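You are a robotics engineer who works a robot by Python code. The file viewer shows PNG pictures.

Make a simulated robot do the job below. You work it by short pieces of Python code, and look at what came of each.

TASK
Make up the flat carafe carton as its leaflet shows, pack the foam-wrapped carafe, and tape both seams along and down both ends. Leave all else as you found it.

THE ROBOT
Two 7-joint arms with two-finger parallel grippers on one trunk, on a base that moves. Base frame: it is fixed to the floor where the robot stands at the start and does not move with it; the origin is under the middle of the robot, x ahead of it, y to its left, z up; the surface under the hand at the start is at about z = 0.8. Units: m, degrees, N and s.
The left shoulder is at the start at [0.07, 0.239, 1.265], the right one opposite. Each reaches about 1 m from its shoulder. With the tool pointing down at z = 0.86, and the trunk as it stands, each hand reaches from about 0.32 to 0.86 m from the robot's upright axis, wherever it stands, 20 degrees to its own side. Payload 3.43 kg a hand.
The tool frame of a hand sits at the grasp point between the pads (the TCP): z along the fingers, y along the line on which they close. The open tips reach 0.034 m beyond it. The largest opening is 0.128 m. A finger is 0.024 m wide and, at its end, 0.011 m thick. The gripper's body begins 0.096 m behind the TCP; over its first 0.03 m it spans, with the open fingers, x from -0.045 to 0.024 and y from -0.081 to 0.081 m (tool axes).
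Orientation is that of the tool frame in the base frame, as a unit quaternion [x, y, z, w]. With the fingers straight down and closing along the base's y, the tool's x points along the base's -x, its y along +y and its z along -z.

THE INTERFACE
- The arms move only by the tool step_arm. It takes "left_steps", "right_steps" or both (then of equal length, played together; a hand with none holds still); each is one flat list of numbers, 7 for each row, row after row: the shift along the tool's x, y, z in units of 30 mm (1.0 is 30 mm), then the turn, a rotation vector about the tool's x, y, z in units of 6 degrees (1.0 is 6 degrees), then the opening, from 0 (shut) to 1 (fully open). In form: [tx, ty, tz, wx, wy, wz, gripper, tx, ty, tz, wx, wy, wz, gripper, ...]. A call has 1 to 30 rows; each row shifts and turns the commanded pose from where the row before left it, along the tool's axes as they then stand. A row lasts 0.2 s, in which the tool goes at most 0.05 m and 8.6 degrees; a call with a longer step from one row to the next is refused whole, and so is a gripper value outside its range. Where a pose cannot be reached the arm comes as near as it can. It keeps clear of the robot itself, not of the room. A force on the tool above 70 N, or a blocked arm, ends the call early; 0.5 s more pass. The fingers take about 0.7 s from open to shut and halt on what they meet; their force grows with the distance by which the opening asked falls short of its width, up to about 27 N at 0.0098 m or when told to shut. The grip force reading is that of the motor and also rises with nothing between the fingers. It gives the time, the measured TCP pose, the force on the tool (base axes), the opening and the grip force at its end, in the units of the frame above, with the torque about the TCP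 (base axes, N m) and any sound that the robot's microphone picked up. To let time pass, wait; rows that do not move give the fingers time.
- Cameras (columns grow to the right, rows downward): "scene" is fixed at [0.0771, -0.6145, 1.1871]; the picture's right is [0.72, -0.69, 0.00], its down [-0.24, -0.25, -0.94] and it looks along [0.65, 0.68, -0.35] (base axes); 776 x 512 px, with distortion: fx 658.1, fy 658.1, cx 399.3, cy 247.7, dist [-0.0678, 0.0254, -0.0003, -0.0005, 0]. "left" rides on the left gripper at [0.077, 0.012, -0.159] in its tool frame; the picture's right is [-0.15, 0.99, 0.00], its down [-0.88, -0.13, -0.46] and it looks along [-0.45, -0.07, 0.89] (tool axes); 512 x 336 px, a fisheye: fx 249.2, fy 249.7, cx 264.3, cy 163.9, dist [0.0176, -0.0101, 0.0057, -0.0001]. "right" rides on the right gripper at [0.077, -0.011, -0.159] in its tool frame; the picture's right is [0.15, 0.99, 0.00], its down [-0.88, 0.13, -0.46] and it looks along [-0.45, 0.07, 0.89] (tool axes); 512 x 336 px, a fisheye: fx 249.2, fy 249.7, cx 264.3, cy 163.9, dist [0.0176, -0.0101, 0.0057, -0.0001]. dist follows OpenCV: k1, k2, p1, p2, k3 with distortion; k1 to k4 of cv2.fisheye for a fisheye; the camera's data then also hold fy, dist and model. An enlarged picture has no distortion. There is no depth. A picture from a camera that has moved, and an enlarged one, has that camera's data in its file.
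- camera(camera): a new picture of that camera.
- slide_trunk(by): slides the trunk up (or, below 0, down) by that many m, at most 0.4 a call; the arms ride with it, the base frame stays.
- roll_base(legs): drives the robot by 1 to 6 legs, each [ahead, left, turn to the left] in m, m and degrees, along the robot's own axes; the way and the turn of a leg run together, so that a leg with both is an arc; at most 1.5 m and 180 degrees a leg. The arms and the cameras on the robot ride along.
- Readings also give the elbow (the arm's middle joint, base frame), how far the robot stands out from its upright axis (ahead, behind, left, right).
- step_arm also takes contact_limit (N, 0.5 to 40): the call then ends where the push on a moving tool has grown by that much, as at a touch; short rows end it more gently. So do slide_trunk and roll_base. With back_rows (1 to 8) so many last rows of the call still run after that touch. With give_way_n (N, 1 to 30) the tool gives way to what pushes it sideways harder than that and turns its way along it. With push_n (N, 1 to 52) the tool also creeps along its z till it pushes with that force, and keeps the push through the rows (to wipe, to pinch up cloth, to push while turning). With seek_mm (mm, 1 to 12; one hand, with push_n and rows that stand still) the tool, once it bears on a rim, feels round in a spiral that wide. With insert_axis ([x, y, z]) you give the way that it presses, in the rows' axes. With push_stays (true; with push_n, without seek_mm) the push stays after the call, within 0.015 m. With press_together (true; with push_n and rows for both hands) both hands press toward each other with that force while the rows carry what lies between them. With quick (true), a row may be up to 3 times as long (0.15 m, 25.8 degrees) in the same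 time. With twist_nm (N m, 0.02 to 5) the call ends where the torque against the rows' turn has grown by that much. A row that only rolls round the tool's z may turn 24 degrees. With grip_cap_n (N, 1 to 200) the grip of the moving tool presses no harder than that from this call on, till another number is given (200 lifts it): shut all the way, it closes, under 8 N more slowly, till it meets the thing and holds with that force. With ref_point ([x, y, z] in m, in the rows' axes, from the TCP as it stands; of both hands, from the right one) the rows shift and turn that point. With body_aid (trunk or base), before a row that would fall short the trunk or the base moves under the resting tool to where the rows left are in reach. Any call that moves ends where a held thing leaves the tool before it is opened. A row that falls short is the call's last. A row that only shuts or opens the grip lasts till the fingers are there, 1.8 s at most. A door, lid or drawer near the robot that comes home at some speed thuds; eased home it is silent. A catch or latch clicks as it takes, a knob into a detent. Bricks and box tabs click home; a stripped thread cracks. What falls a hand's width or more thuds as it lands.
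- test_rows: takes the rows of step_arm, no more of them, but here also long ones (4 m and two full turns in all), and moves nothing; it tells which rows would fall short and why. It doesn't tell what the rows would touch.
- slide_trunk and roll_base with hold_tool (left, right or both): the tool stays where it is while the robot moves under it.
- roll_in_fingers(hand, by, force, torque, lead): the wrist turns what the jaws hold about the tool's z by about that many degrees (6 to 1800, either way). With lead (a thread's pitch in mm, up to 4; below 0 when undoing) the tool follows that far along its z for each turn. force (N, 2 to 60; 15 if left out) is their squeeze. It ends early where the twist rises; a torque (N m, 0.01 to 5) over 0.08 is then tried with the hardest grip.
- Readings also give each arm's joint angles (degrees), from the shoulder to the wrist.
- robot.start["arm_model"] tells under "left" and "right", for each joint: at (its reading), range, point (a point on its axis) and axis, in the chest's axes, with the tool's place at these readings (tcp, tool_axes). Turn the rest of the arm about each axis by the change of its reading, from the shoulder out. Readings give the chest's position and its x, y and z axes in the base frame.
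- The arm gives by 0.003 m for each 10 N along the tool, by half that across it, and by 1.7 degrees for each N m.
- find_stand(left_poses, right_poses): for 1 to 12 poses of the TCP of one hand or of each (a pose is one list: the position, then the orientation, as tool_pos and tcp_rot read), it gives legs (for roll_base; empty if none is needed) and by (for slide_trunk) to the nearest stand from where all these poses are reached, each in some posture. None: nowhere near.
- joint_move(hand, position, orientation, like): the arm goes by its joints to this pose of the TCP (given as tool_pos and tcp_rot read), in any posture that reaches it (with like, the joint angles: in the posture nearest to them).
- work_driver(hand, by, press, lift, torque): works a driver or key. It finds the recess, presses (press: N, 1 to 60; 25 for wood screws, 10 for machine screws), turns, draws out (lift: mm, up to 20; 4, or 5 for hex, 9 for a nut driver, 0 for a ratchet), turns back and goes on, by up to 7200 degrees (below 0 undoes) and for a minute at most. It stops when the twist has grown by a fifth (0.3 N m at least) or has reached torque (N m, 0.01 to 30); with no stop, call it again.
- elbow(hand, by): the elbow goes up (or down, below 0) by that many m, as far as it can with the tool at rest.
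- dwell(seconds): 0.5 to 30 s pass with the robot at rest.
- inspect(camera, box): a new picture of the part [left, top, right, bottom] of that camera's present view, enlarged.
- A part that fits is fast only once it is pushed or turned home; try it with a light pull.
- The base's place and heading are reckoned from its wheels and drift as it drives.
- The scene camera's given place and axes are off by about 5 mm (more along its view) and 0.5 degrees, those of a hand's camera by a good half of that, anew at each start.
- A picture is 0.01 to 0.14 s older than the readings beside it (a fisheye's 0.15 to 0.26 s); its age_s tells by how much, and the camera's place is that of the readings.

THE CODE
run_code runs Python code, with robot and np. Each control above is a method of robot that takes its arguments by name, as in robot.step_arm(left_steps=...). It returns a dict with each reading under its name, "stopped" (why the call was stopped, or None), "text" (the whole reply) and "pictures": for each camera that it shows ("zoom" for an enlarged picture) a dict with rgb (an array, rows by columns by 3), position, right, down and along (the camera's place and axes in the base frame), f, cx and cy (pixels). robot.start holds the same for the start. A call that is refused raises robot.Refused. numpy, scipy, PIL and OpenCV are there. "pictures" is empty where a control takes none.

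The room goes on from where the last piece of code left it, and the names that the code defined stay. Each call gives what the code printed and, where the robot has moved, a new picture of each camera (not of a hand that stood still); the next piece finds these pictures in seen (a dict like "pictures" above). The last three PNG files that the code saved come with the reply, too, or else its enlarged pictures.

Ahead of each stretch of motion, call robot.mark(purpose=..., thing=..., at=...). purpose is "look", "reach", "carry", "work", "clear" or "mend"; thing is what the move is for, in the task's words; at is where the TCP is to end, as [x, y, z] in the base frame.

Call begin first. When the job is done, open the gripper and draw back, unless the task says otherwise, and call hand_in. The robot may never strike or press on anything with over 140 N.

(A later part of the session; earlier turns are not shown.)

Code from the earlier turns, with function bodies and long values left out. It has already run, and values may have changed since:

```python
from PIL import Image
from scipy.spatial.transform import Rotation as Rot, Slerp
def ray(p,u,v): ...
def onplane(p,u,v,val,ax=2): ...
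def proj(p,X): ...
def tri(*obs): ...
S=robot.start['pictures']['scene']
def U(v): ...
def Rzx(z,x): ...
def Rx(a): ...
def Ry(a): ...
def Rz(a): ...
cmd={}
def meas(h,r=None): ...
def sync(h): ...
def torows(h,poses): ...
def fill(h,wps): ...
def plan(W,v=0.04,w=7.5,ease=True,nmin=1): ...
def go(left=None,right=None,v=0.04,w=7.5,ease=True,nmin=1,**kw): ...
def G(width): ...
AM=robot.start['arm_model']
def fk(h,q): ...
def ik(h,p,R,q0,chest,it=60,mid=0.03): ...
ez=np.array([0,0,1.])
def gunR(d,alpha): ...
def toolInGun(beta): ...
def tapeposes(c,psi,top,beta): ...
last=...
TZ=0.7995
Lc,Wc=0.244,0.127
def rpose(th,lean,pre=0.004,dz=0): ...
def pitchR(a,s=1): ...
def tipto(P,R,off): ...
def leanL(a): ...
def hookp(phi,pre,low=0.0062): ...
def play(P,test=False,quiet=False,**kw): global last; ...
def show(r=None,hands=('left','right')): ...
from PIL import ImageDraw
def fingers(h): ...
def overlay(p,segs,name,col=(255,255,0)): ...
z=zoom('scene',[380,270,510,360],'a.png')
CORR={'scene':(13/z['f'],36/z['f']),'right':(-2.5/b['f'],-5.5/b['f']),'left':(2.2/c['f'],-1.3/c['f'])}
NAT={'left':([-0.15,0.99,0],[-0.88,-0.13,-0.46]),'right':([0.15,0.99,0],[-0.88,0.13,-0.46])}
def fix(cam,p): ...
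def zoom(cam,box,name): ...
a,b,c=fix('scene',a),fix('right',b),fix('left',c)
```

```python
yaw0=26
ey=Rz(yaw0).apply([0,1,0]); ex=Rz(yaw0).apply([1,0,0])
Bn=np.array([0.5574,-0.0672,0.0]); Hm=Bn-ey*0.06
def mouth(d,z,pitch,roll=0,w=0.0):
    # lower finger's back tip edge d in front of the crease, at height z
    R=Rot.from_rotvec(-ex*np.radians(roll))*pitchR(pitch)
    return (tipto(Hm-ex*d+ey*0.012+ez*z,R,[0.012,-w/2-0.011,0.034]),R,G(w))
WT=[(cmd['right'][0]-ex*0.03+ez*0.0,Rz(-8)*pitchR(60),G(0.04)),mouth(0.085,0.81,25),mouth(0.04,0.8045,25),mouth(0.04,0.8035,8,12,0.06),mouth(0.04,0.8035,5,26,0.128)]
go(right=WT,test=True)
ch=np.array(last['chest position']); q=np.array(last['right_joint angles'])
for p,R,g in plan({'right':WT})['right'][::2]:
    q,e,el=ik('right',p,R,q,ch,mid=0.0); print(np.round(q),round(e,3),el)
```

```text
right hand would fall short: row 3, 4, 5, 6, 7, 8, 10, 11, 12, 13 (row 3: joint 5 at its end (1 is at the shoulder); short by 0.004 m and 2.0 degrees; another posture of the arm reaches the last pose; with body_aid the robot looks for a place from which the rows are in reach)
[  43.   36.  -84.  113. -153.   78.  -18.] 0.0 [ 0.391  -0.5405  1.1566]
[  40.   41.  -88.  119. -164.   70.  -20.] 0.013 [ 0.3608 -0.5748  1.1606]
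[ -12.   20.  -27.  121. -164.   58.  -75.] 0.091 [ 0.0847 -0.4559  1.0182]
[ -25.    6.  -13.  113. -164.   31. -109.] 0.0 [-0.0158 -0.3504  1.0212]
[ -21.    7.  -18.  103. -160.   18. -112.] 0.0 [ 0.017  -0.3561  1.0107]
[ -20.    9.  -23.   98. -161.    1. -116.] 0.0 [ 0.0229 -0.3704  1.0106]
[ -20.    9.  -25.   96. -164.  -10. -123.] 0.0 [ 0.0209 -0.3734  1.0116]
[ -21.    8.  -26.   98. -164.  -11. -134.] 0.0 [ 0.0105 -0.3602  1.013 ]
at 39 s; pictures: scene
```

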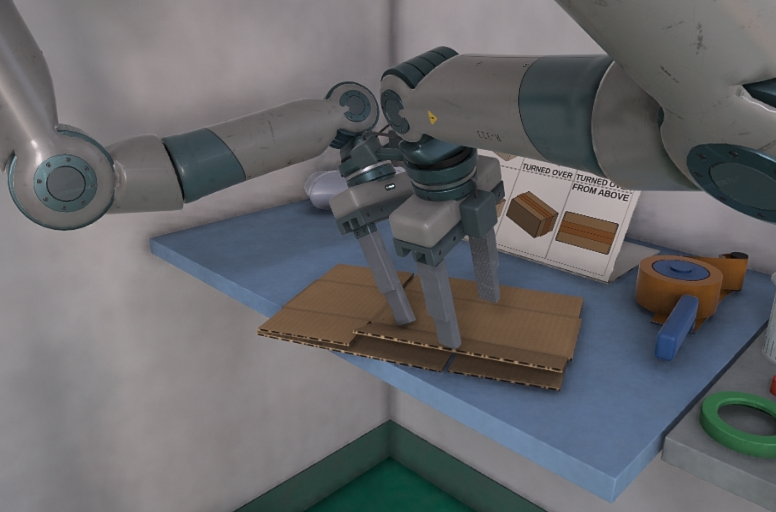

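```python
def body(h,q,ch):
    x,R,pts,_=fk(h,q); P=[]
    for t in np.linspace(0,1,8): P.append((pts[3]+(pts[5]-pts[3])*t,0.05))
    for t in np.linspace(0,1,6): P.append((pts[1]+(pts[3]-pts[1])*t,0.07))
    for o,r_ in [([0,0,-.18],.045),([0,.05,-.115],.04),([0,-.05,-.115],.04),([.08,0,-.165],.025),([0,.04,.025],.013),([0,-.04,.025],.013),([0,.04,-.04],.013),([0,-.04,-.04],.013)]:
        P.append((x+R@np.array(o),r_))
    return np.array([p+ch for p,_ in P]),np.array([r_ for _,r_ in P])
def gap(qL,qR,ch):
    a_,ra=body('left',qL,ch); b_,rb=body('right',qR,ch)
    return (np.linalg.norm(a_[:,None]-b_[None],axis=2)-ra[:,None]-rb[None]).min()
q0=np.array(last['right_joint angles']); qL=np.array(last['left_joint angles'])
for tgt in (mouth(0.095,0.835,25),mouth(0.095,0.835,10)):
  for seed in ([-25,6,-13,113,16,-31,71],[-20,20,-35,110,-30,-31,110],[-15,30,-50,110,-40,-35,130]):
    q,e,el=ik('right',tgt[0],tgt[1],seed,ch,mid=0.0); print(np.round(q),round(e,3),el)
    print('   ',np.round([fk('right',q0+(q-q0)*t)[0]+ch for t in np.linspace(0,1,7)],2).tolist(), np.round([gap(qL,q0+(q-q0)*t,ch) for t in np.linspace(0,1,9)],2))
```

```text
[-28.   9. -17. 112.  19. -20.  69.] 0.0 [-0.0301 -0.3754  1.0299]
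    [[0.57, -0.2, 0.89], [0.44, -0.06, 0.9], [0.39, 0.04, 1.0], [0.44, 0.05, 1.1], [0.53, -0.02, 1.09], [0.55, -0.11, 0.99], [0.47, -0.17, 0.86]] [ 0.07  0.04  0.03 -0.02 -0.03 -0.01 -0.01  0.02  0.08]
[-22.  22. -31. 112. -21. -20. 120.] 0.0 [ 0.0136 -0.4584  1.0349]
    [[0.57, -0.2, 0.89], [0.46, -0.09, 0.88], [0.4, -0.0, 0.94], [0.42, 0.03, 1.01], [0.47, -0.01, 1.03], [0.51, -0.09, 0.97], [0.47, -0.17, 0.86]] [ 0.07  0.03  0.06 -0.01 -0.04 -0.02 -0.    0.01  0.08]
[-16.  28. -41. 112. -38. -25. 144.] 0.0 [ 0.0529 -0.5017  1.0427]
    [[0.57, -0.2, 0.89], [0.47, -0.1, 0.87], [0.41, -0.02, 0.92], [0.41, 0.01, 0.97], [0.46, -0.01, 0.99], [0.5, -0.08, 0.95], [0.47, -0.17, 0.86]] [ 0.07  0.03  0.07  0.03 -0.01 -0.   -0.01  0.01  0.08]
[-25.  17. -26. 100.  26.  10.  69.] 0.0 [-0.0076 -0.4289  1.0326]
    [[0.57, -0.2, 0.89], [0.43, -0.1, 0.87], [0.36, -0.01, 0.94], [0.38, 0.03, 1.02], [0.45, -0.01, 1.04], [0.5, -0.09, 0.97], [0.47, -0.18, 0.85]] [ 0.07  0.05  0.06 -0.   -0.02 -0.02  0.01  0.03  0.09]
[-28.  10. -18. 100. -34.  10. 123.] 0.0 [-0.0292 -0.3836  1.0308]
    [[0.57, -0.2, 0.89], [0.47, -0.09, 0.87], [0.41, -0.01, 0.91], [0.41, 0.03, 0.96], [0.45, 0.01, 0.99], [0.49, -0.06, 0.95], [0.47, -0.18, 0.85]] [ 0.07  0.02  0.05  0.03 -0.02 -0.01 -0.01  0.02  0.09]
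[-30.   1.  -7. 100. -68.  19. 151.] 0.0 [-0.044  -0.3228  1.0318]
    [[0.57, -0.2, 0.89], [0.5, -0.09, 0.88], [0.45, -0.0, 0.91], [0.45, 0.04, 0.95], [0.48, 0.02, 0.96], [0.5, -0.06, 0.93], [0.47, -0.18, 0.85]] [ 0.07  0.01  0.03  0.03  0.01  0.01 -0.02  0.    0.09]
at 39 s; pictures: none, as the robot has not moved
```

```python
def mouth(d,z,pitch,roll=0,w=0.0):
    R=Rot.from_rotvec(-ex*np.radians(roll))*pitchR(pitch,-1)
    return (tipto(Hm-ex*d+ey*0.012+ez*z,R,[-0.012,w/2+0.011,0.034]),R,G(w))
def jp(h,qa,qb):
    print('   ',np.round([fk(h,qa+(qb-qa)*t)[0]+ch for t in np.linspace(0,1,7)],2).tolist(), np.round([gap(qL,qa+(qb-qa)*t,ch) for t in np.linspace(0,1,9)],2))
tgt=mouth(0.085,0.815,25)
qT,e,el=ik('right',tgt[0],tgt[1],[-22,18,-28,110,-10,-20,-70],ch,mid=0.0); print(np.round(qT),e,el)
for qa in ([10,34,-60,112,-125,15,0],[0,32,-52,112,-115,5,0],[5,36,-55,115,-110,5,0]):
    qa=np.array(qa,float); print(qa); jp('right',q0,qa); jp('right',qa,qT)
```

```text
[-22.  17. -27. 108. -13. -16. -71.] 2.6548367166724146e-16 [ 0.0108 -0.4305  1.0267]
[  10.   34.  -60.  112. -125.   15.    0.]
    [[0.57, -0.2, 0.89], [0.54, -0.15, 0.87], [0.51, -0.11, 0.87], [0.48, -0.07, 0.88], [0.47, -0.05, 0.9], [0.47, -0.03, 0.92], [0.47, -0.04, 0.95]] [0.07 0.04 0.01 0.02 0.02 0.03 0.02 0.01 0.  ]
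    [[0.47, -0.04, 0.95], [0.48, -0.03, 0.97], [0.5, -0.04, 0.98], [0.52, -0.07, 0.97], [0.52, -0.11, 0.94], [0.51, -0.14, 0.89], [0.48, -0.17, 0.84]] [ 0.   -0.01 -0.02 -0.03 -0.01  0.    0.02  0.05  0.06]
[   0.   32.  -52.  112. -115.    5.    0.]
    [[0.57, -0.2, 0.89], [0.53, -0.14, 0.87], [0.49, -0.09, 0.88], [0.46, -0.05, 0.89], [0.46, -0.03, 0.92], [0.47, -0.03, 0.94], [0.48, -0.05, 0.96]] [ 0.07  0.03  0.01  0.03  0.04  0.03  0.02  0.01 -0.  ]
    [[0.48, -0.05, 0.96], [0.49, -0.06, 0.97], [0.51, -0.08, 0.96], [0.52, -0.11, 0.94], [0.52, -0.13, 0.91], [0.51, -0.15, 0.88], [0.48, -0.17, 0.84]] [-0.   -0.01 -0.    0.01  0.01  0.02  0.04  0.06  0.06]
[   5.   36.  -55.  115. -110.    5.    0.]
    [[0.57, -0.2, 0.89], [0.53, -0.14, 0.88], [0.49, -0.09, 0.88], [0.47, -0.06, 0.91], [0.46, -0.04, 0.94], [0.47, -0.04, 0.97], [0.49, -0.06, 0.99]] [ 0.07  0.04  0.02  0.03  0.03  0.02  0.01 -0.   -0.01]
    [[0.49, -0.06, 0.99], [0.5, -0.07, 0.99], [0.52, -0.08, 0.99], [0.53, -0.11, 0.96], [0.53, -0.13, 0.93], [0.51, -0.15, 0.89], [0.48, -0.17, 0.84]] [-0.01 -0.01 -0.01  0.    0.02  0.02  0.04  0.05  0.06]
at 39 s; pictures: none, as the robot has not moved
```

```python
from scipy.optimize import minimize
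BL,rBL=body('left',qL,ch)
def cost(qa):
    Q=[q0+(qa-q0)*t for t in np.linspace(0,1,6)]+[qa+(qT-qa)*t for t in np.linspace(0,1,6)[1:]]
    c=0;prev=None
    for q in Q:
        b_,rb=body('right',q,ch)
        g=(np.linalg.norm(BL[:,None]-b_[None],axis=2)-rBL[:,None]-rb[None]).min()
        c+=30*max(0,0.055-g)**2*10
        tip=(b_[18]+b_[19])/2
        if q is not Q[-1] and q is not Q[0]:
            for t_ in b_[18:20]: c+=300*max(0,0.845-t_[2])**2
        if prev is not None: c+=np.linalg.norm(tip-prev[0])+0.5*np.linalg.norm(b_[7]-prev[1])
        prev=(tip,b_[7])
    return c
res=minimize(cost,[0,40,-55,105,-110,10,-10],method='Powell',bounds=np.array(AM['right']['range'])*0.95,options=dict(maxfev=1200,xtol=0.5))
qa=res.x; print(np.round(qa),res.fun); jp('right',q0,qa); jp('right',qa,qT); print(fk('right',qa)[2][3]+ch)
```

```text
[  13.   56.  -58.  111. -150.    7.   17.] 0.5866157701467697
    [[0.57, -0.2, 0.89], [0.57, -0.2, 0.88], [0.56, -0.2, 0.87], [0.56, -0.21, 0.88], [0.56, -0.22, 0.89], [0.56, -0.24, 0.91], [0.56, -0.27, 0.94]] [0.07 0.07 0.06 0.06 0.06 0.07 0.08 0.11 0.13]
    [[0.56, -0.27, 0.94], [0.55, -0.22, 0.94], [0.55, -0.19, 0.95], [0.55, -0.17, 0.94], [0.54, -0.18, 0.92], [0.52, -0.18, 0.88], [0.48, -0.17, 0.84]] [0.13 0.1  0.07 0.06 0.05 0.06 0.06 0.07 0.06]
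[ 0.2143 -0.6581  1.1721]
at 39 s; pictures: none, as the robot has not moved
```

```python
def cost2(qa):
    c=cost(qa)
    for t in (0,0.25,0.5):
        el=fk('right',qa+(qT-qa)*t)[2][3]+ch
        c+=300*max(0,0.19-np.linalg.norm(el-S['position']))**2
    return c
res=minimize(cost2,qa+np.array([8,-5,0,0,0,0,0]),method='Powell',bounds=np.array(AM['right']['range'])*0.95,options=dict(maxfev=1200,xtol=0.5))
qa=res.x; print(np.round(qa),res.fun); jp('right',q0,qa); jp('right',qa,qT); print(fk('right',qa)[2][3]+ch)
def jmove(h,p,R,q):
    global last
    last=robot.joint_move(hand=h,position=list(map(float,p)),orientation=list(map(float,R.as_quat())),like=list(map(float,q)))
    cmd[h]=(np.array(p),R,cmd[h][2]); show(hands=(h,)); sync(h)
if res.fun<0.85:
    robot.mark(purpose="reach",thing="carton's open edge",at=list(map(float,tgt[0])))
    x,Rm,_,_=fk('right',qa)
    jmove('right',x+ch,Rot.from_matrix(Rm),qa)
    tg2=mouth(0.095,0.82,25)
    jmove('right',tg2[0],tg2[1],qT)
```

```text
[ 18.  44. -47.  98.  28.  26.  23.] 1.603829605616523
    [[0.57, -0.2, 0.89], [0.48, -0.16, 0.88], [0.43, -0.11, 0.93], [0.44, -0.08, 1.01], [0.51, -0.1, 1.09], [0.61, -0.16, 1.12], [0.69, -0.25, 1.1]] [0.07 0.05 0.07 0.07 0.06 0.06 0.05 0.06 0.13]
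    [[0.69, -0.25, 1.1], [0.66, -0.21, 1.05], [0.63, -0.19, 1.0], [0.6, -0.17, 0.96], [0.56, -0.16, 0.91], [0.53, -0.16, 0.88], [0.48, -0.17, 0.84]] [0.13 0.08 0.05 0.06 0.05 0.04 0.03 0.05 0.06]
[ 0.2602 -0.5984  1.1211]
at 39 s; pictures: none, as the robot has not moved
```

```python
res=minimize(cost2,np.array([18,52,-58,106,-148,8,15.]),method='Nelder-Mead',options=dict(maxfev=500))
qa=res.x; print(np.round(qa),res.fun); jp('right',q0,qa); jp('right',qa,qT); print(fk('right',qa)[2][3]+ch)
if res.fun<0.85 and qa[4]>-160:
    robot.mark(purpose="reach",thing="carton's open edge",at=list(map(float,tgt[0])))
    x,Rm,_,_=fk('right',qa)
    jmove('right',x+ch,Rot.from_matrix(Rm),qa)
    tg2=mouth(0.095,0.82,25)
    jmove('right',tg2[0],tg2[1],qT)
```

```text
[  -3.   30.  -33.  101. -245.    2.   20.] 0.6793720926814445
    [[0.57, -0.2, 0.89], [0.62, -0.17, 0.9], [0.66, -0.16, 0.93], [0.68, -0.16, 0.95], [0.68, -0.18, 0.96], [0.66, -0.2, 0.96], [0.62, -0.22, 0.93]] [0.07 0.05 0.05 0.05 0.07 0.08 0.09 0.09 0.09]
    [[0.62, -0.22, 0.93], [0.59, -0.19, 0.92], [0.57, -0.18, 0.93], [0.56, -0.18, 0.93], [0.55, -0.2, 0.91], [0.53, -0.2, 0.88], [0.48, -0.17, 0.84]] [0.09 0.06 0.05 0.05 0.05 0.07 0.08 0.07 0.06]
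[ 0.1455 -0.5174  1.0415]
at 39 s; pictures: none, as the robot has not moved
```

```python
bd=[(-10,30),(30,60),(-70,-35),(90,120),(-156,-120),(-10,20),(-10,30)]
res=minimize(cost2,np.array([18,52,-58,106,-148,8,15.]),method='Nelder-Mead',bounds=bd,options=dict(maxfev=500))
qa=res.x; print(np.round(qa),res.fun); jp('right',q0,qa); jp('right',qa,qT); print(fk('right',qa)[2][3]+ch)
if res.fun<0.9:
    robot.mark(purpose="reach",thing="carton's open edge",at=list(map(float,tgt[0])))
    x,Rm,_,_=fk('right',qa)
    jmove('right',x+ch,Rot.from_matrix(Rm),qa)
    tg2=mouth(0.095,0.82,25)
    jmove('right',tg2[0],tg2[1],qT)
```

```text
[  25.   49.  -62.   98. -155.    0.   -9.] 0.7368978140062105
    [[0.57, -0.2, 0.89], [0.59, -0.19, 0.88], [0.61, -0.19, 0.88], [0.63, -0.19, 0.89], [0.65, -0.2, 0.91], [0.67, -0.23, 0.93], [0.67, -0.25, 0.95]] [0.07 0.07 0.05 0.05 0.06 0.07 0.08 0.1  0.13]
    [[0.67, -0.25, 0.95], [0.64, -0.21, 0.95], [0.62, -0.18, 0.95], [0.6, -0.17, 0.94], [0.57, -0.17, 0.91], [0.54, -0.17, 0.88], [0.48, -0.17, 0.84]] [0.13 0.1  0.08 0.06 0.05 0.05 0.05 0.06 0.06]
[ 0.2804 -0.6196  1.1524]
t 42.9 {} 
  right [ 0.6748 -0.2532  0.9524] err mm [0.7 0.4 0.1] rot [0.1 0.2 0.1] F [0.4, 0.2, 0.1] M [0.01, 0.05, 0.02] w 0.0702 0.0 
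     q [24.5, 48.8, -61.0, 98.9, -150.0, 1.0, -15.0] elb [0.2792, -0.6197, 1.1519]
t 47.5 {} 
  right [ 0.4744 -0.1726  0.8445] err mm [-0.4  1.6  0.2] rot [-0.   0.   0.2] F [0.6, -0.1, 0.3] M [-0.01, 0.04, 0.03] w 0.0702 0.0 
     q [-23.1, 18.8, -28.3, 109.6, -16.0, -16.6, -67.6] elb [0.003, -0.4383, 1.0318]
at 48 s; pictures: scene, right
```

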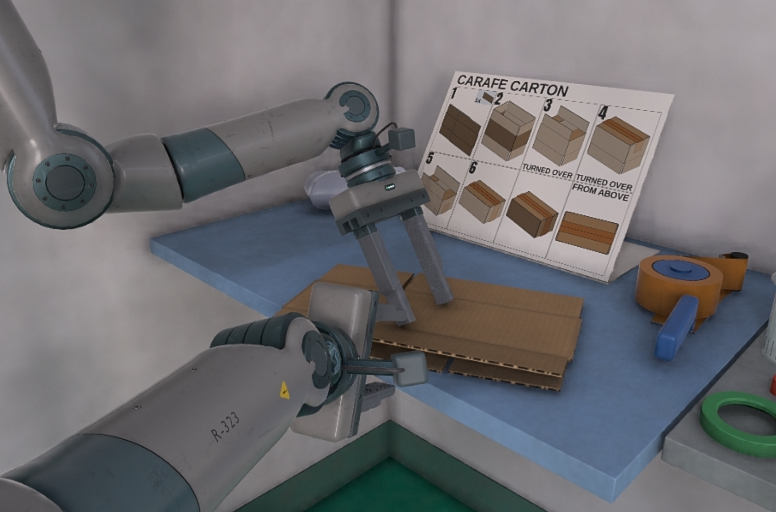

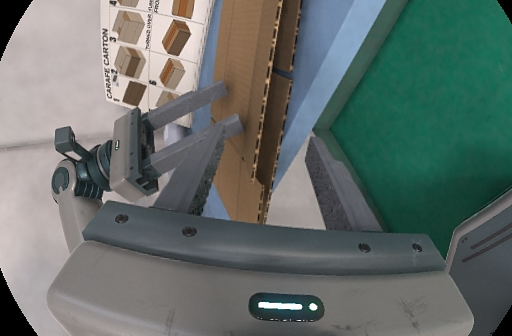

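```python
cmd['right']=(cmd['right'][0],cmd['right'][1],G(0.07))
m=mouth(0.074,0.8035,25)
robot.mark(purpose="reach",thing="carton's open edge",at=list(map(float,m[0])))
P=[mouth(0.094,0.819,25),mouth(0.092,0.817,25),mouth(0.089,0.814,25),mouth(0.084,0.809,25),mouth(0.078,0.805,25),m]
r=play({'right':P})
b=zoom('right',[215,80,325,180],'b.png')
a=zoom('scene',[365,325,475,395],'a.png')
```

```text
t 49.2 {} 
  left [ 0.6167 -0.0875  0.8465] err mm [1.6 1.1 2.8] rot [-0.1 -0.1 -0.1] F [2.7, 2.7, 12.7] M [-0.03, 0.14, -0.03] w 0.0692 0.2 
     q [13.8, -6.4, -11.5, 86.5, 25.6, -90.4, 111.3] elb [0.2718, 0.1103, 1.015]
  right [ 0.494  -0.1665  0.8278] err mm [ 0.3 -1.5 -0. ] rot [0.1 0.  0. ] F [-0.1, 0.9, 0.1] M [0.02, 0.04, 0.0] w 0.0001 21.6 
     q [-20.0, 17.4, -28.9, 105.1, -15.9, -15.3, -67.4] elb [0.0234, -0.431, 1.0224]
at 49 s; pictures: scene, right, b.png, a.png
```

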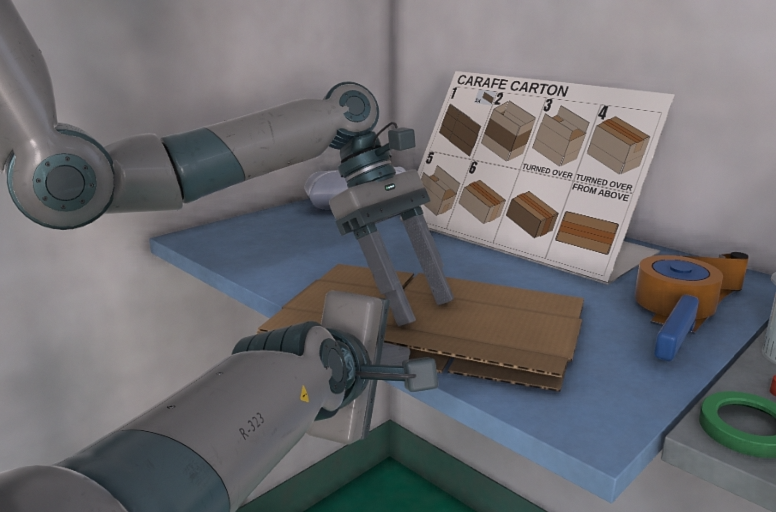

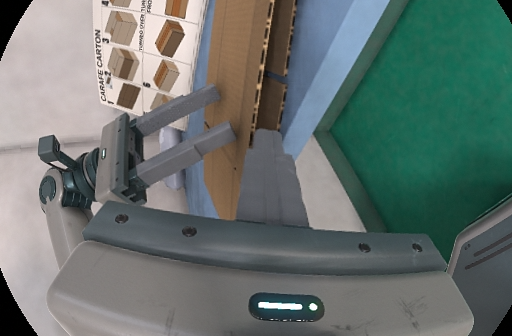

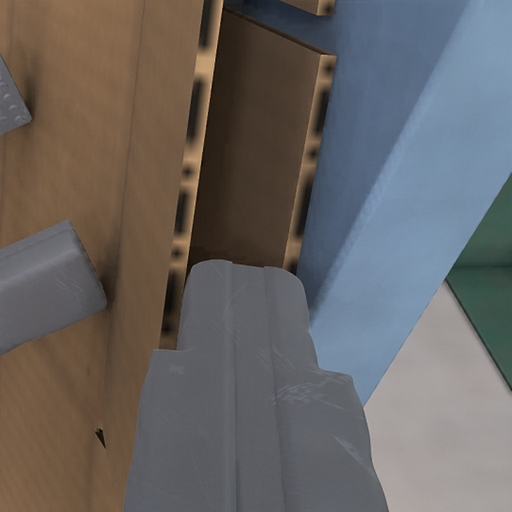

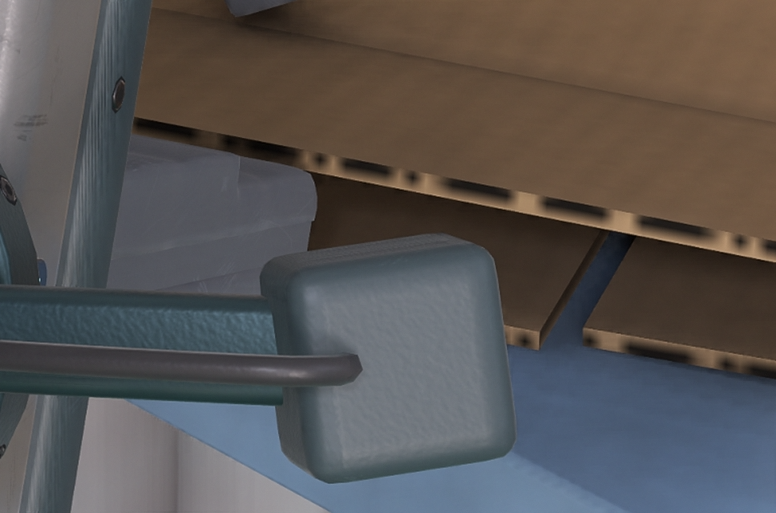

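```python
P=[mouth(0.068,0.8035,25),mouth(0.064,0.8045,25),mouth(0.057,0.8048,24),mouth(0.048,0.8045,21),mouth(0.041,0.8042,19),mouth(0.038,0.804,18)]
robot.mark(purpose="work",thing="flat carafe carton",at=list(map(float,P[-1][0])))
r=play({'right':P},contact_limit=16)
b=zoom('right',[190,60,350,200],'b.png')
```

```text
t 51.1 {} 
  left [ 0.6167 -0.0875  0.8466] err mm [1.6 1.1 2.9] rot [-0.1 -0.1 -0.1] F [3.5, 1.7, 13.6] M [-0.06, 0.13, 0.0] w 0.0692 0.1 
     q [13.9, -6.4, -11.5, 86.4, 25.6, -90.4, 111.3] elb [0.2722, 0.1066, 1.0171]
  right [ 0.5227 -0.1525  0.825 ] err mm [-0.8 -2.   0. ] rot [-0.   0.4 -0.1] F [-6.0, -1.3, -1.4] M [-0.05, 0.07, 0.03] w 0.0001 20.6 
     q [-18.0, 12.9, -26.2, 97.7, -18.7, -4.6, -67.6] elb [0.0374, -0.3958, 1.0112]
at 51 s; pictures: scene, right, b.png
```

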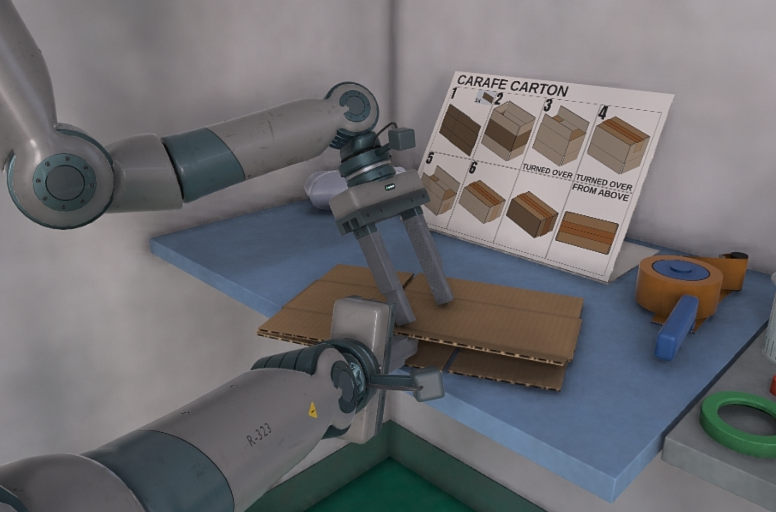

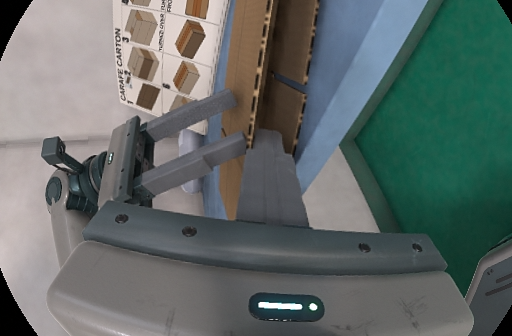

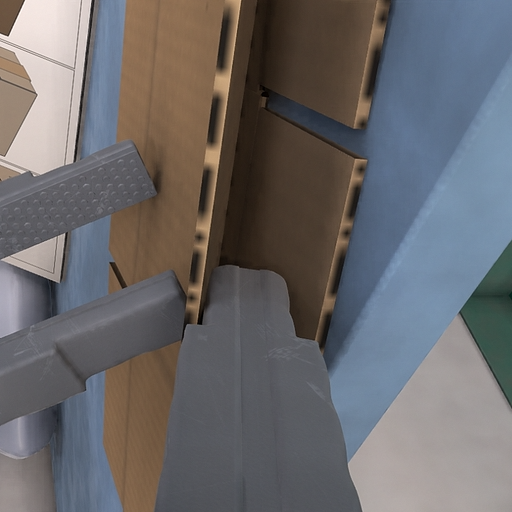

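```python
RL0=Rzx(-ez,-ey)
A1=np.array([0.549,0.071,0.0])
pl=A1+ey*0.022+ez*0.838
WL=[(cmd['left'][0]+ez*0.025+ex*0.01,None,G(0.06)),(pl+ez*0.03,leanL(8),G(0.05)),(pl,leanL(5),G(0.05))]
robot.mark(purpose="reach",thing="carton's left fold",at=list(map(float,pl)))
go(left=WL)
def spread(th):
    t=np.radians(th); sy=-0.024+Wc*(1-np.cos(t)); sz=0.021+0.005*min(1,th/20)+Wc*np.sin(t)
    s=np.sqrt(sy**2+sz**2-0.024**2)
    roll=np.degrees(np.arctan2(sy,sz)+np.arctan2(0.024,s))
    return mouth(0.038,0.8034,max(5,np.degrees(np.arctan2(0.007+0.003*min(1,th/20),s))),roll,min(0.128,max(0,np.hypot(s,0.008)-0.022)))
P=[spread(t) for t in (1.5,3.5,6,10,15,20,25)]
robot.mark(purpose="work",thing="flat carafe carton",at=list(map(float,P[-1][0])))
r=play({'right':P})
```

```text
t 53.4 {} 
  left [0.541  0.0918 0.8368] err mm [ 1.6  1.  -1.2] rot [ 0.  -0.2  0. ] F [0.6, 0.2, 0.0] M [0.01, -0.03, -0.01] w 0.0523 0.1 
     q [4.3, 2.1, -10.1, 104.6, 7.2, -105.2, 128.3] elb [0.2043, 0.1716, 0.9963]
  right [ 0.5236 -0.1515  0.8248] err mm [ 0.1 -1.  -0.2] rot [ 0.   0.1 -0. ] F [0.7, -0.8, -0.4] M [-0.02, 0.02, -0.04] w 0.0001 21.4 
     q [-17.8, 12.8, -26.2, 97.8, -18.7, -4.7, -67.7] elb [0.0372, -0.3994, 1.0124]
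t 56.0 {} 
  left [0.5412 0.0923 0.8364] err mm [ 1.8  1.5 -1.6] rot [-0.1 -0.1  0. ] F [0.1, 0.4, 0.8] M [0.01, 0.0, 0.03] w 0.0523 0.0 
     q [4.3, 2.2, -10.1, 104.6, 7.2, -105.1, 128.2] elb [0.2043, 0.1716, 0.9963]
  right [ 0.521  -0.1448  0.8463] err mm [ 0.2 -0.3 -1.2] rot [ 0.3  0.1 -0.1] F [-0.1, 0.3, -0.5] M [0.12, 0.05, 0.0] w 0.0543 0.0 
     q [-20.8, 6.2, -19.2, 94.0, -25.4, 11.3, -75.5] elb [0.0126, -0.3504, 1.011]
at 56 s; pictures: scene, right, left
```

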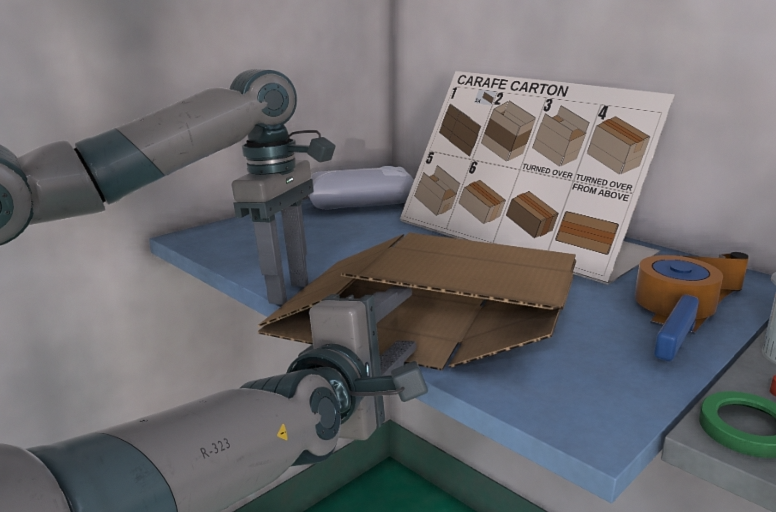

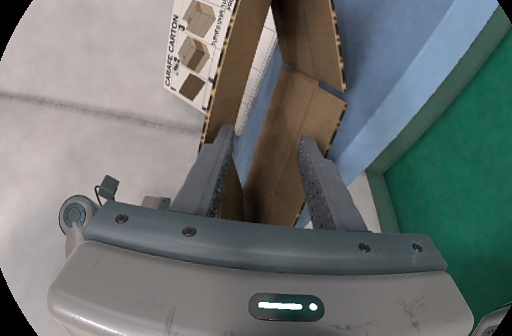

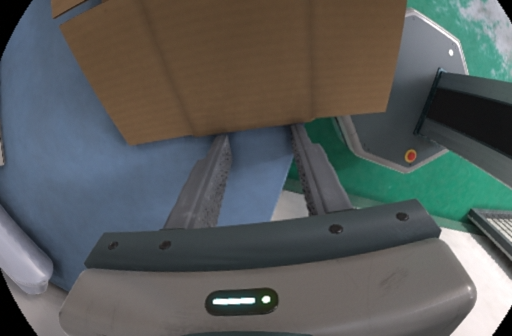

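```python
P=[spread(t) for t in (31,38,45,52,58,64)]
robot.mark(purpose="work",thing="flat carafe carton",at=list(map(float,P[-1][0])))
r=play({'right':P})
a=zoom('scene',[240,170,580,400],'a.png')
```

```text
t 57.7 {} 
  left [0.5395 0.0912 0.8358] err mm [ 0.1  0.4 -2.2] rot [-0.1 -0.1  0. ] F [0.1, -0.2, -0.3] M [-0.02, 0.0, 0.01] w 0.0523 0.0 
     q [4.4, 2.1, -10.1, 104.6, 7.2, -105.2, 128.2] elb [0.2043, 0.1716, 0.9963]
  right [ 0.5082 -0.1195  0.8762] err mm [-0.4 -2.9  0.3] rot [ 0.3 -0.2 -0.2] F [-0.6, -0.6, 0.7] M [0.19, -0.1, 0.01] w 0.1237 0.1 
     q [-24.2, 0.2, -16.5, 97.4, -36.3, 13.5, -89.7] elb [-0.0076, -0.3081, 1.0162]
at 58 s; pictures: scene, right, a.png
```

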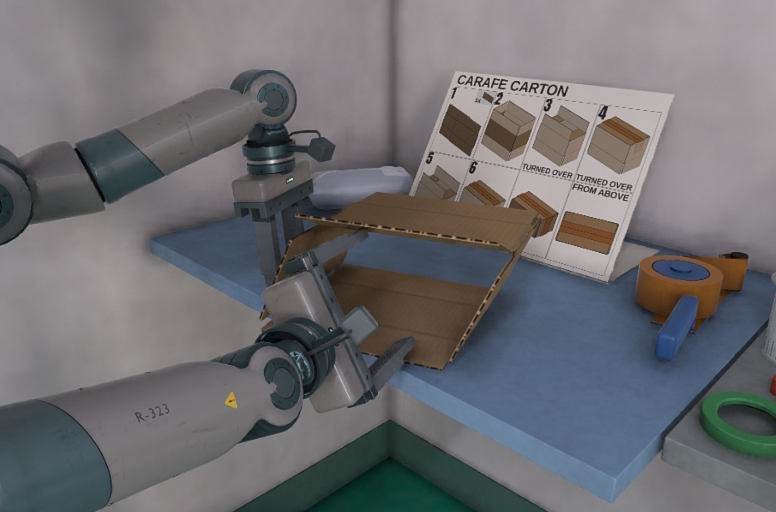

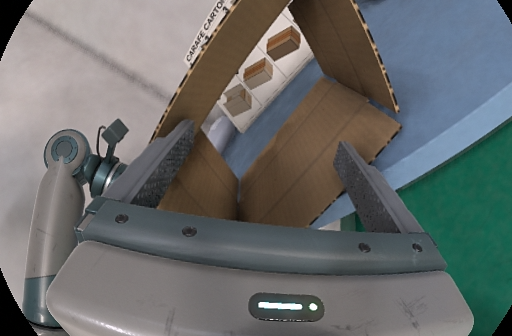

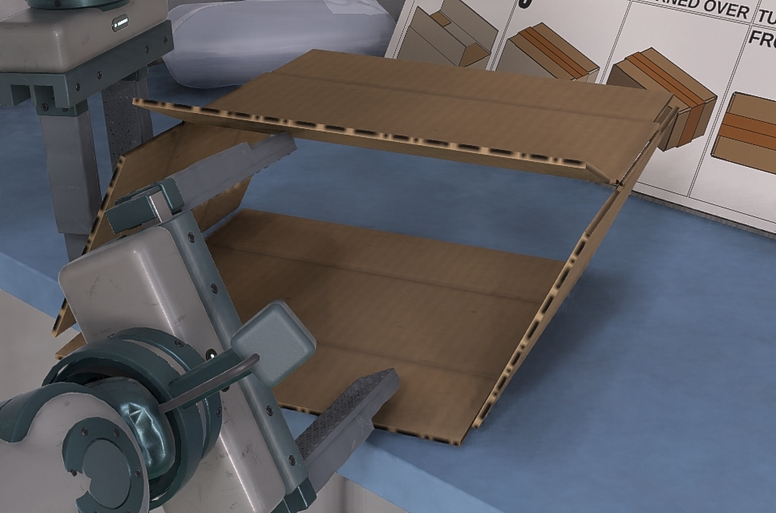

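```python
P=[spread(t) for t in (56,46,36,27)]+[mouth(0.042,0.808,8,4,0.045),mouth(0.06,0.812,12,2,0.045),mouth(0.085,0.816,17,0,0.045)]
robot.mark(purpose="clear",thing="flat carafe carton",at=list(map(float,P[-1][0])))
r=play({'right':P})
a=zoom('scene',[240,170,600,410],'a.png')
```

```text
t 59.7 {} 
  left [0.5396 0.0908 0.8357] err mm [ 0.2  0.  -2.3] rot [-0.  -0.1 -0.1] F [-0.8, -0.2, -0.6] M [-0.02, 0.0, 0.01] w 0.0523 0.1 
     q [4.4, 2.1, -10.1, 104.5, 7.2, -105.1, 128.2] elb [0.2043, 0.1716, 0.9963]
  right [ 0.4876 -0.1712  0.8585] err mm [ 0.7 -2.9  0.5] rot [-0.1  0.2 -0.1] F [-0.5, 0.4, 0.4] M [0.0, -0.01, -0.02] w 0.0448 0.0 
     q [-23.9, 15.8, -25.0, 106.5, -20.1, -5.9, -66.2] elb [-0.0015, -0.4173, 1.0271]
at 60 s; pictures: scene, right, a.png
```

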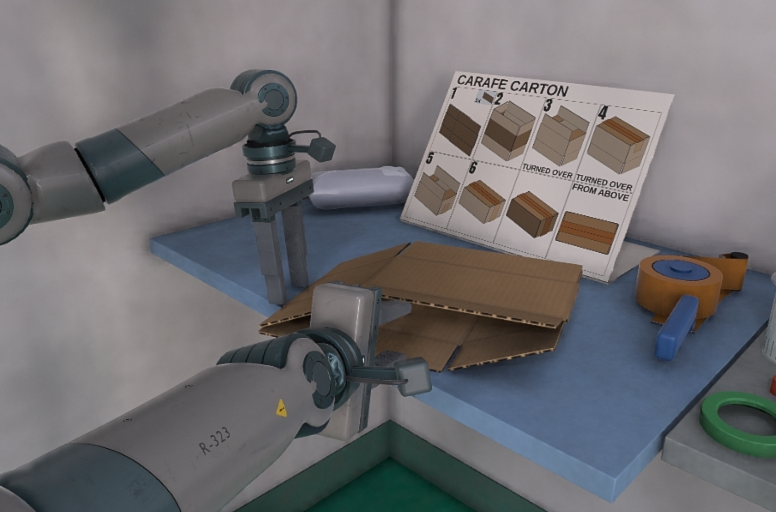

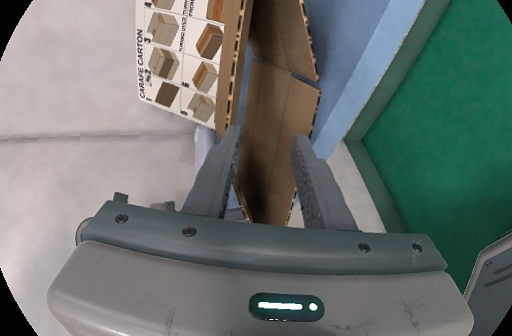

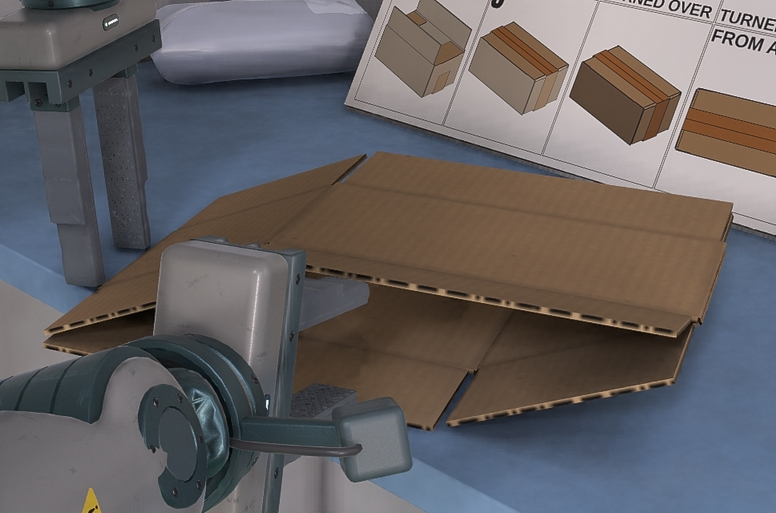

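```python
from scipy.optimize import least_squares
def lying(x):
    ax,ay,yw,th,L,W=x; X=Rz(yw).apply([1,0,0]); Y=Rz(yw).apply([0,1,0]); t=np.radians(th)
    A=np.array([ax,ay,0.8040]); D=A-Y*L; v=(-Y*np.cos(t)+ez*np.sin(t))*W
    return X,Y,A,A+v,D+v,D
def res_(x):
    X,Y,A,B,C,D=lying(x); up=ez*0.004
    pts=[(C-X*.0525+up,(701,318)),(C+X*.0525+up,(726,242)),(C+X*.1165+up+Y*.003,(733,204)),(B+X*.1165+up-Y*.003,(377,152)),(B+X*.0525+up,(339,181)),(D-X*.1165+Y*.003-ez*.001,(432,426)),(D-X*.0525+Y*.003-ez*.001,(467,371)),(A-X*.1165-Y*.003-ez*.001,(45,342))]
    return np.concatenate([proj(a,p)[0]-uv for p,uv in pts])
f=least_squares(res_,[0.549,0.071,26,20,0.244,0.127]); print(f.x,np.round(f.fun,1))
print(lying(f.x))
```

```text
[ 0.5553  0.0726 24.115  22.9554  0.2429  0.1289] [-2.5  0.3  0.2 -0.5  2.2 -2.1  1.1 -0.  -0.4  2.4 -0.1 -0.6  1.4 -1.8
 -1.4  1.9]
(array([0.9127, 0.4086, 0.    ]), array([-0.4086,  0.9127,  0.    ]), array([0.5553, 0.0726, 0.804 ]), array([ 0.6039, -0.0357,  0.8543]), array([ 0.7031, -0.2574,  0.8543]), array([ 0.6546, -0.149 ,  0.804 ]))
at 60 s; pictures: none, as the robot has not moved
```

```python
yaw0=24.3; ey=Rz(yaw0).apply([0,1,0]); ex=Rz(yaw0).apply([1,0,0])
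RL0=Rzx(-ez,-ey); RR1=Rzx(-ez,-ey)
Lc,Wc=0.243,0.129
A1=np.array([0.5545,0.0722,0.804]); D1=A1-ey*Lc
def rsq(th,pre=0.0):
    t=np.radians(th); C=D1+(-ey*np.cos(t)+ez*np.sin(t))*Wc
    lean=np.interp(th,[23,60,90,130],[6,15,20,24]); Q=Rot.from_rotvec(-ex*np.radians(lean))*RR1
    return (tipto(C+ey*(pre-0.003),Q,[-0.012,0,0.019]),Q,G(0.05))
def lsq(th,pre=0.0):
    lean=np.interp(th,[23,60,85,140],[3,3,8,54]); Q=leanL(lean); l=np.radians(lean)
    zc=TZ+0.0012+0.024*np.sin(l)
    yy=0.003+max(0,(zc-0.802))*np.tan(np.radians(max(0,th-90)))
    P=A1+ey*(yy-pre); P[2]=zc
    return (tipto(P,Q,[0.012,0,0.034]),Q,G(0.05))
r0=rsq(23,-0.008)
p0=cmd['right'][0]
WR=[(p0-ex*0.012+ez*0.05-ey*0.04,pitchR(35,-1),G(0.05)),(r0[0]-ex*0.05-ey*0.012+ez*0.05,pitchR(75,-1),G(0.05)),r0]
go([lsq(23)]*3+[lsq(t) for t in (60,90,130)],WR+[rsq(t) for t in (60,90,130)],test=True)
```

```text
every row is in reach
at 60 s; pictures: scene
```

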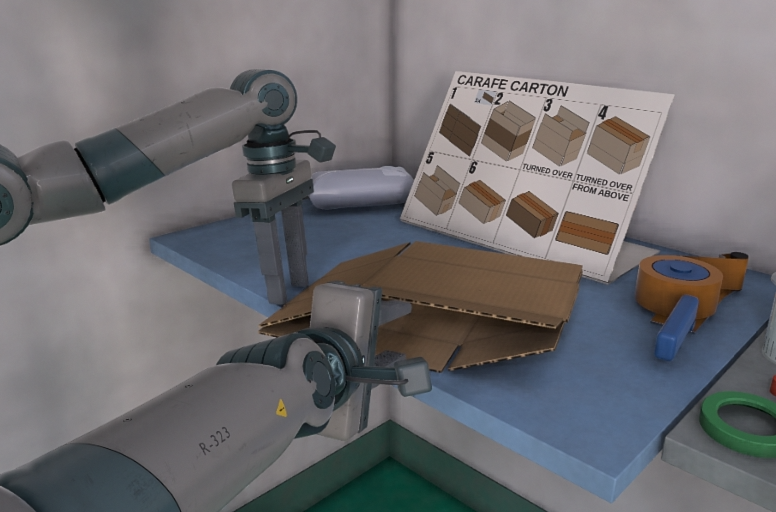

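```python
WR=[(p0-ex*0.012+ez*0.065-ey*0.05,pitchR(35,-1),G(0.05)),(r0[0]-ex*0.055-ey*0.014+ez*0.065,pitchR(75,-1),G(0.05)),r0]
P=plan({'left':[cmd['left'],lsq(23,-0.006),lsq(23,-0.003)],'right':WR})
for p,R,g in P['right']:
    t=p+R.apply([-0.012,g*0.064+0.011,0.034])-A1; print(round(t@ex,3),round(t@ey,3),round(t[2]+0.804,3),end=' | ')
robot.mark(purpose="reach",thing="carton's right fold",at=list(map(float,r0[0])))
play(P)
ths=[(23,0),(23,.002),(26,.003),(32,.003),(40,.003),(50,.003),(62,.003),(74,.002),(84,.002),(90,.001)]
robot.mark(purpose="work",thing="carafe carton",at=list(map(float,rsq(90)[0])))
r=play({'left':[lsq(*t) for t in ths],'right':[rsq(*t) for t in ths]})
```

```text
-0.144 -0.187 0.828 | -0.153 -0.204 0.852 | -0.163 -0.223 0.872 | -0.167 -0.245 0.877 | -0.159 -0.275 0.882 | -0.143 -0.309 0.886 | -0.121 -0.342 0.89 | -0.099 -0.369 0.894 | -0.08 -0.385 0.897 | -0.062 -0.387 0.882 | -0.044 -0.38 0.853 | -0.036 -0.374 0.839 | t 62.7 {} 
  left [0.5452 0.0916 0.8341] err mm [-1.2  1.4 -1.2] rot [ 0.1  0.1 -0.2] F [0.5, 0.7, 0.3] M [0.0, 0.03, -0.03] w 0.0492 0.1 
     q [5.8, 2.4, -11.6, 103.0, 5.9, -106.3, 127.4] elb [0.2174, 0.1731, 0.9948]
  right [ 0.7121 -0.2784  0.8758] err mm [ 0.1 -1.8  1.2] rot [0.1 0.1 0.1] F [0.0, 0.2, 0.1] M [0.0, -0.01, -0.01] w 0.0507 0.1 
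     q [37.9, 18.9, -44.7, 77.3, 32.0, -96.0, -79.6] elb [0.4079, -0.4351, 1.1064]
t 65.2 {} 
  left [0.545  0.0922 0.8346] err mm [-0.9  0.9 -1.9] rot [0.2 0.  0.2] F [-1.1, 3.0, 4.0] M [0.1, 0.08, -0.04] w 0.0492 0.0 
     q [2.8, 2.7, -6.6, 105.6, 13.4, -101.3, 124.6] elb [0.1973, 0.1779, 0.9931]
  right [ 0.6582 -0.1587  0.9545] err mm [ 0.9 -3.3 -0.5] rot [-0.3  0.   0.1] F [1.8, -1.5, 1.8] M [0.01, 0.0, 0.02] w 0.0502 0.0 
     q [42.6, 9.7, -59.0, 90.5, 23.5, -115.5, -59.9] elb [0.442, -0.3632, 1.1191]
at 65 s; pictures: scene, right, left
```

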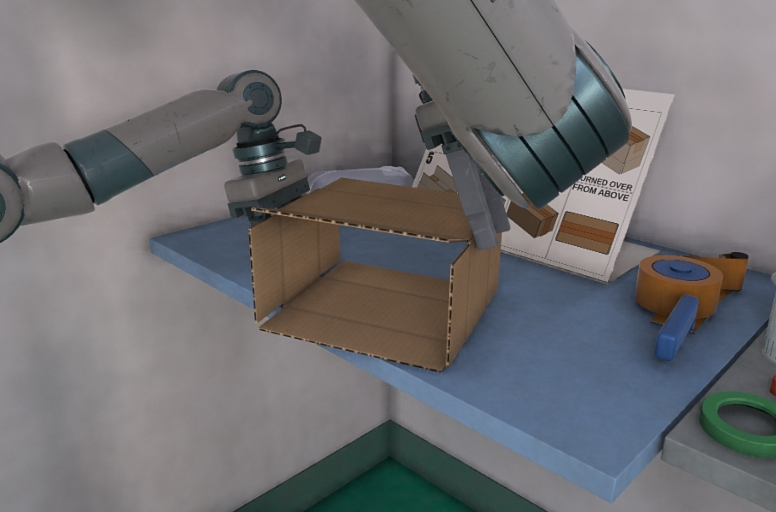

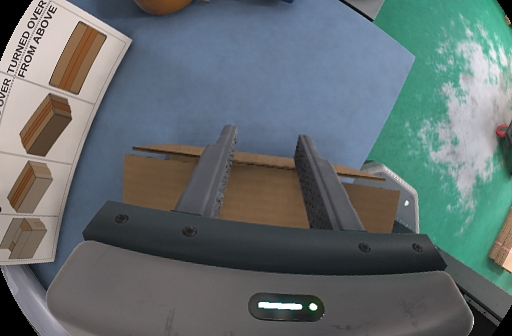

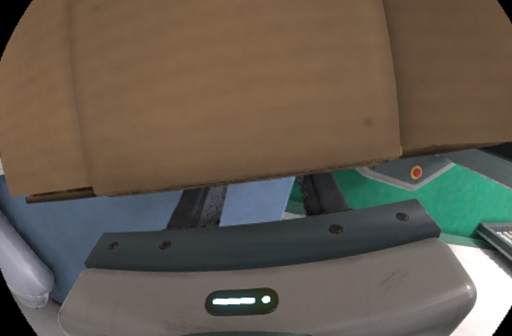

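```python
def rsq(th,pre=0.0):
    t=np.radians(th); C=D1+(-ey*np.cos(t)+ez*np.sin(t))*Wc
    lean=np.interp(th,[23,60,90,130],[6,12,17,14]); Q=Rot.from_rotvec(-ex*np.radians(lean))*RR1
    pre-=0.015*max(0,np.sin(np.radians(th-90-lean)))
    return (tipto(C+ey*(pre-0.003)+ez*0.003*max(0,(th-90)/45),Q,[-0.012,0,0.019+0.008*np.clip((th-100)/35,0,1)]),Q,G(0.05))
ths=[(97,.001),(105,.001),(113,.001),(121,.001),(129,.002),(135,.003),(137,.003)]
robot.mark(purpose="work",thing="carafe carton",at=list(map(float,rsq(137)[0])))
r=play({'left':[(lambda q:(q[0]+ez*0.002,q[1],q[2]))(lsq(*t)) for t in ths],'right':[rsq(*t) for t in ths]})
a=zoom('scene',[200,160,540,390],'a.png')
```

```text
t 67.0 {} 
  left [0.532  0.1221 0.8306] err mm [-0.8  1.8 -2.7] rot [-0.2 -0.2  0.1] F [1.1, 0.6, 0.6] M [-0.06, 0.05, 0.01] w 0.0498 0.0 
     q [-6.5, 5.8, 13.7, 97.7, 57.9, -82.4, 99.4] elb [0.1249, 0.2135, 0.9945]
  right [ 0.6229 -0.0763  0.9251] err mm [ 1.8 -0.9  0.9] rot [-0.3 -0.2  0.1] F [0.6, -0.4, 1.4] M [-0.07, -0.02, 0.0] w 0.0506 0.0 
     q [47.1, 6.2, -71.8, 86.9, 35.9, -107.1, -46.0] elb [0.4597, -0.3325, 1.136]
at 67 s; pictures: scene, right, left, a.png
```

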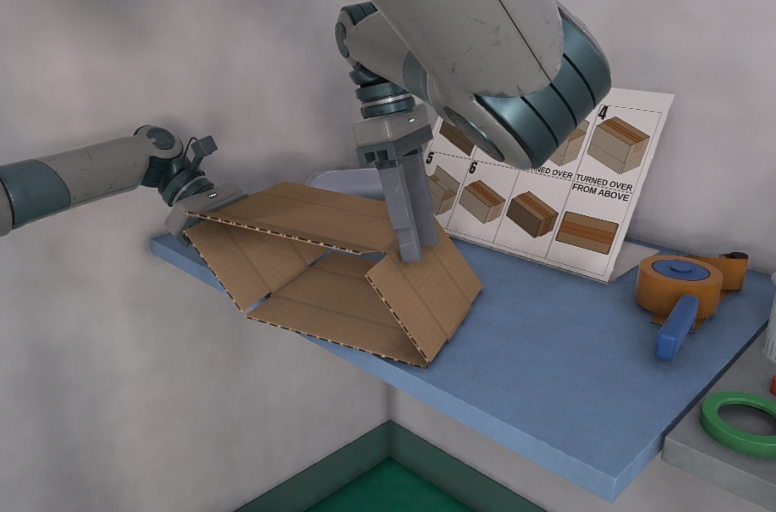

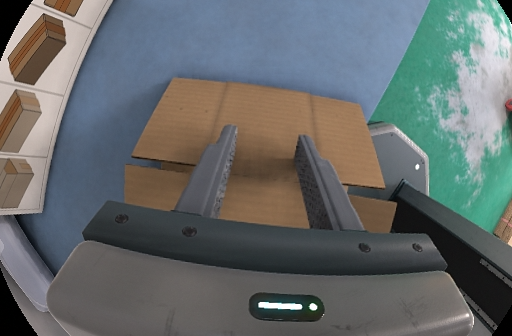

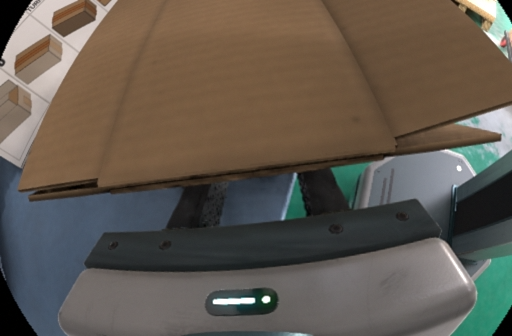

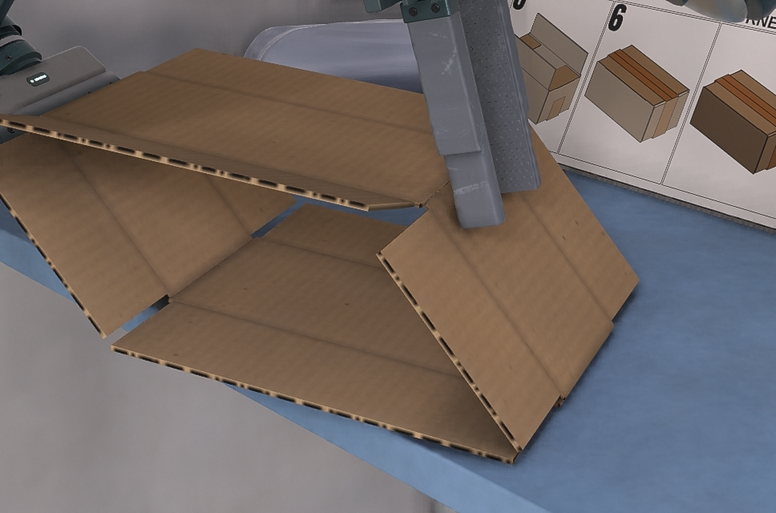

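```python
def fitl(a,pts,x0):
    def res_(x):
        X,Y,A,B,C,D=lying(list(x)+[Lc,Wc]); K=dict(A=A,B=B,C=C,D=D)
        return np.concatenate([proj(a,K[n]+X*d)[0]-uv for n,d,uv in pts])
    f=least_squares(res_,x0); print(f.x,np.round(f.fun,1)); return f.x
fitl(a,[('A',-.05,(169,298)),('A',.05,(252,237)),('D',-.05,(561,401)),('C',-.05,(425,207)),('B',.05,(145,72))],[.55,.08,24,130])
ths=[(130,0),(120,0),(110,0),(102,0),(96,0)]
robot.mark(purpose="work",thing="carafe carton",at=list(map(float,rsq(96)[0])))
r=play({'right':[rsq(*t) for t in ths]})
a=zoom('scene',[200,160,540,390],'a.png')
```

```text
[  0.5594   0.1026  22.7617 126.4327] [  5.5  13.9   6.2  15.8 -11.1 -13.1  -3.5 -15.8   5.6  18.8]
t 68.5 {} 
  left [0.5317 0.1221 0.8307] err mm [-1.1  1.8 -2.6] rot [-0.1 -0.   0.1] F [0.5, 0.8, 3.0] M [-0.08, -0.01, 0.04] w 0.0493 0.1 
     q [-6.5, 5.8, 13.7, 97.9, 57.7, -82.4, 99.6] elb [0.1249, 0.2135, 0.9945]
  right [ 0.653  -0.1471  0.9542] err mm [ 0.3 -1.8 -0.1] rot [0.3 0.2 0.1] F [0.9, 0.1, 0.1] M [0.0, -0.03, 0.01] w 0.0506 0.0 
     q [54.5, 14.8, -76.4, 91.0, 44.2, -104.8, -45.4] elb [0.488, -0.3966, 1.182]
at 68 s; pictures: scene, right, a.png
```

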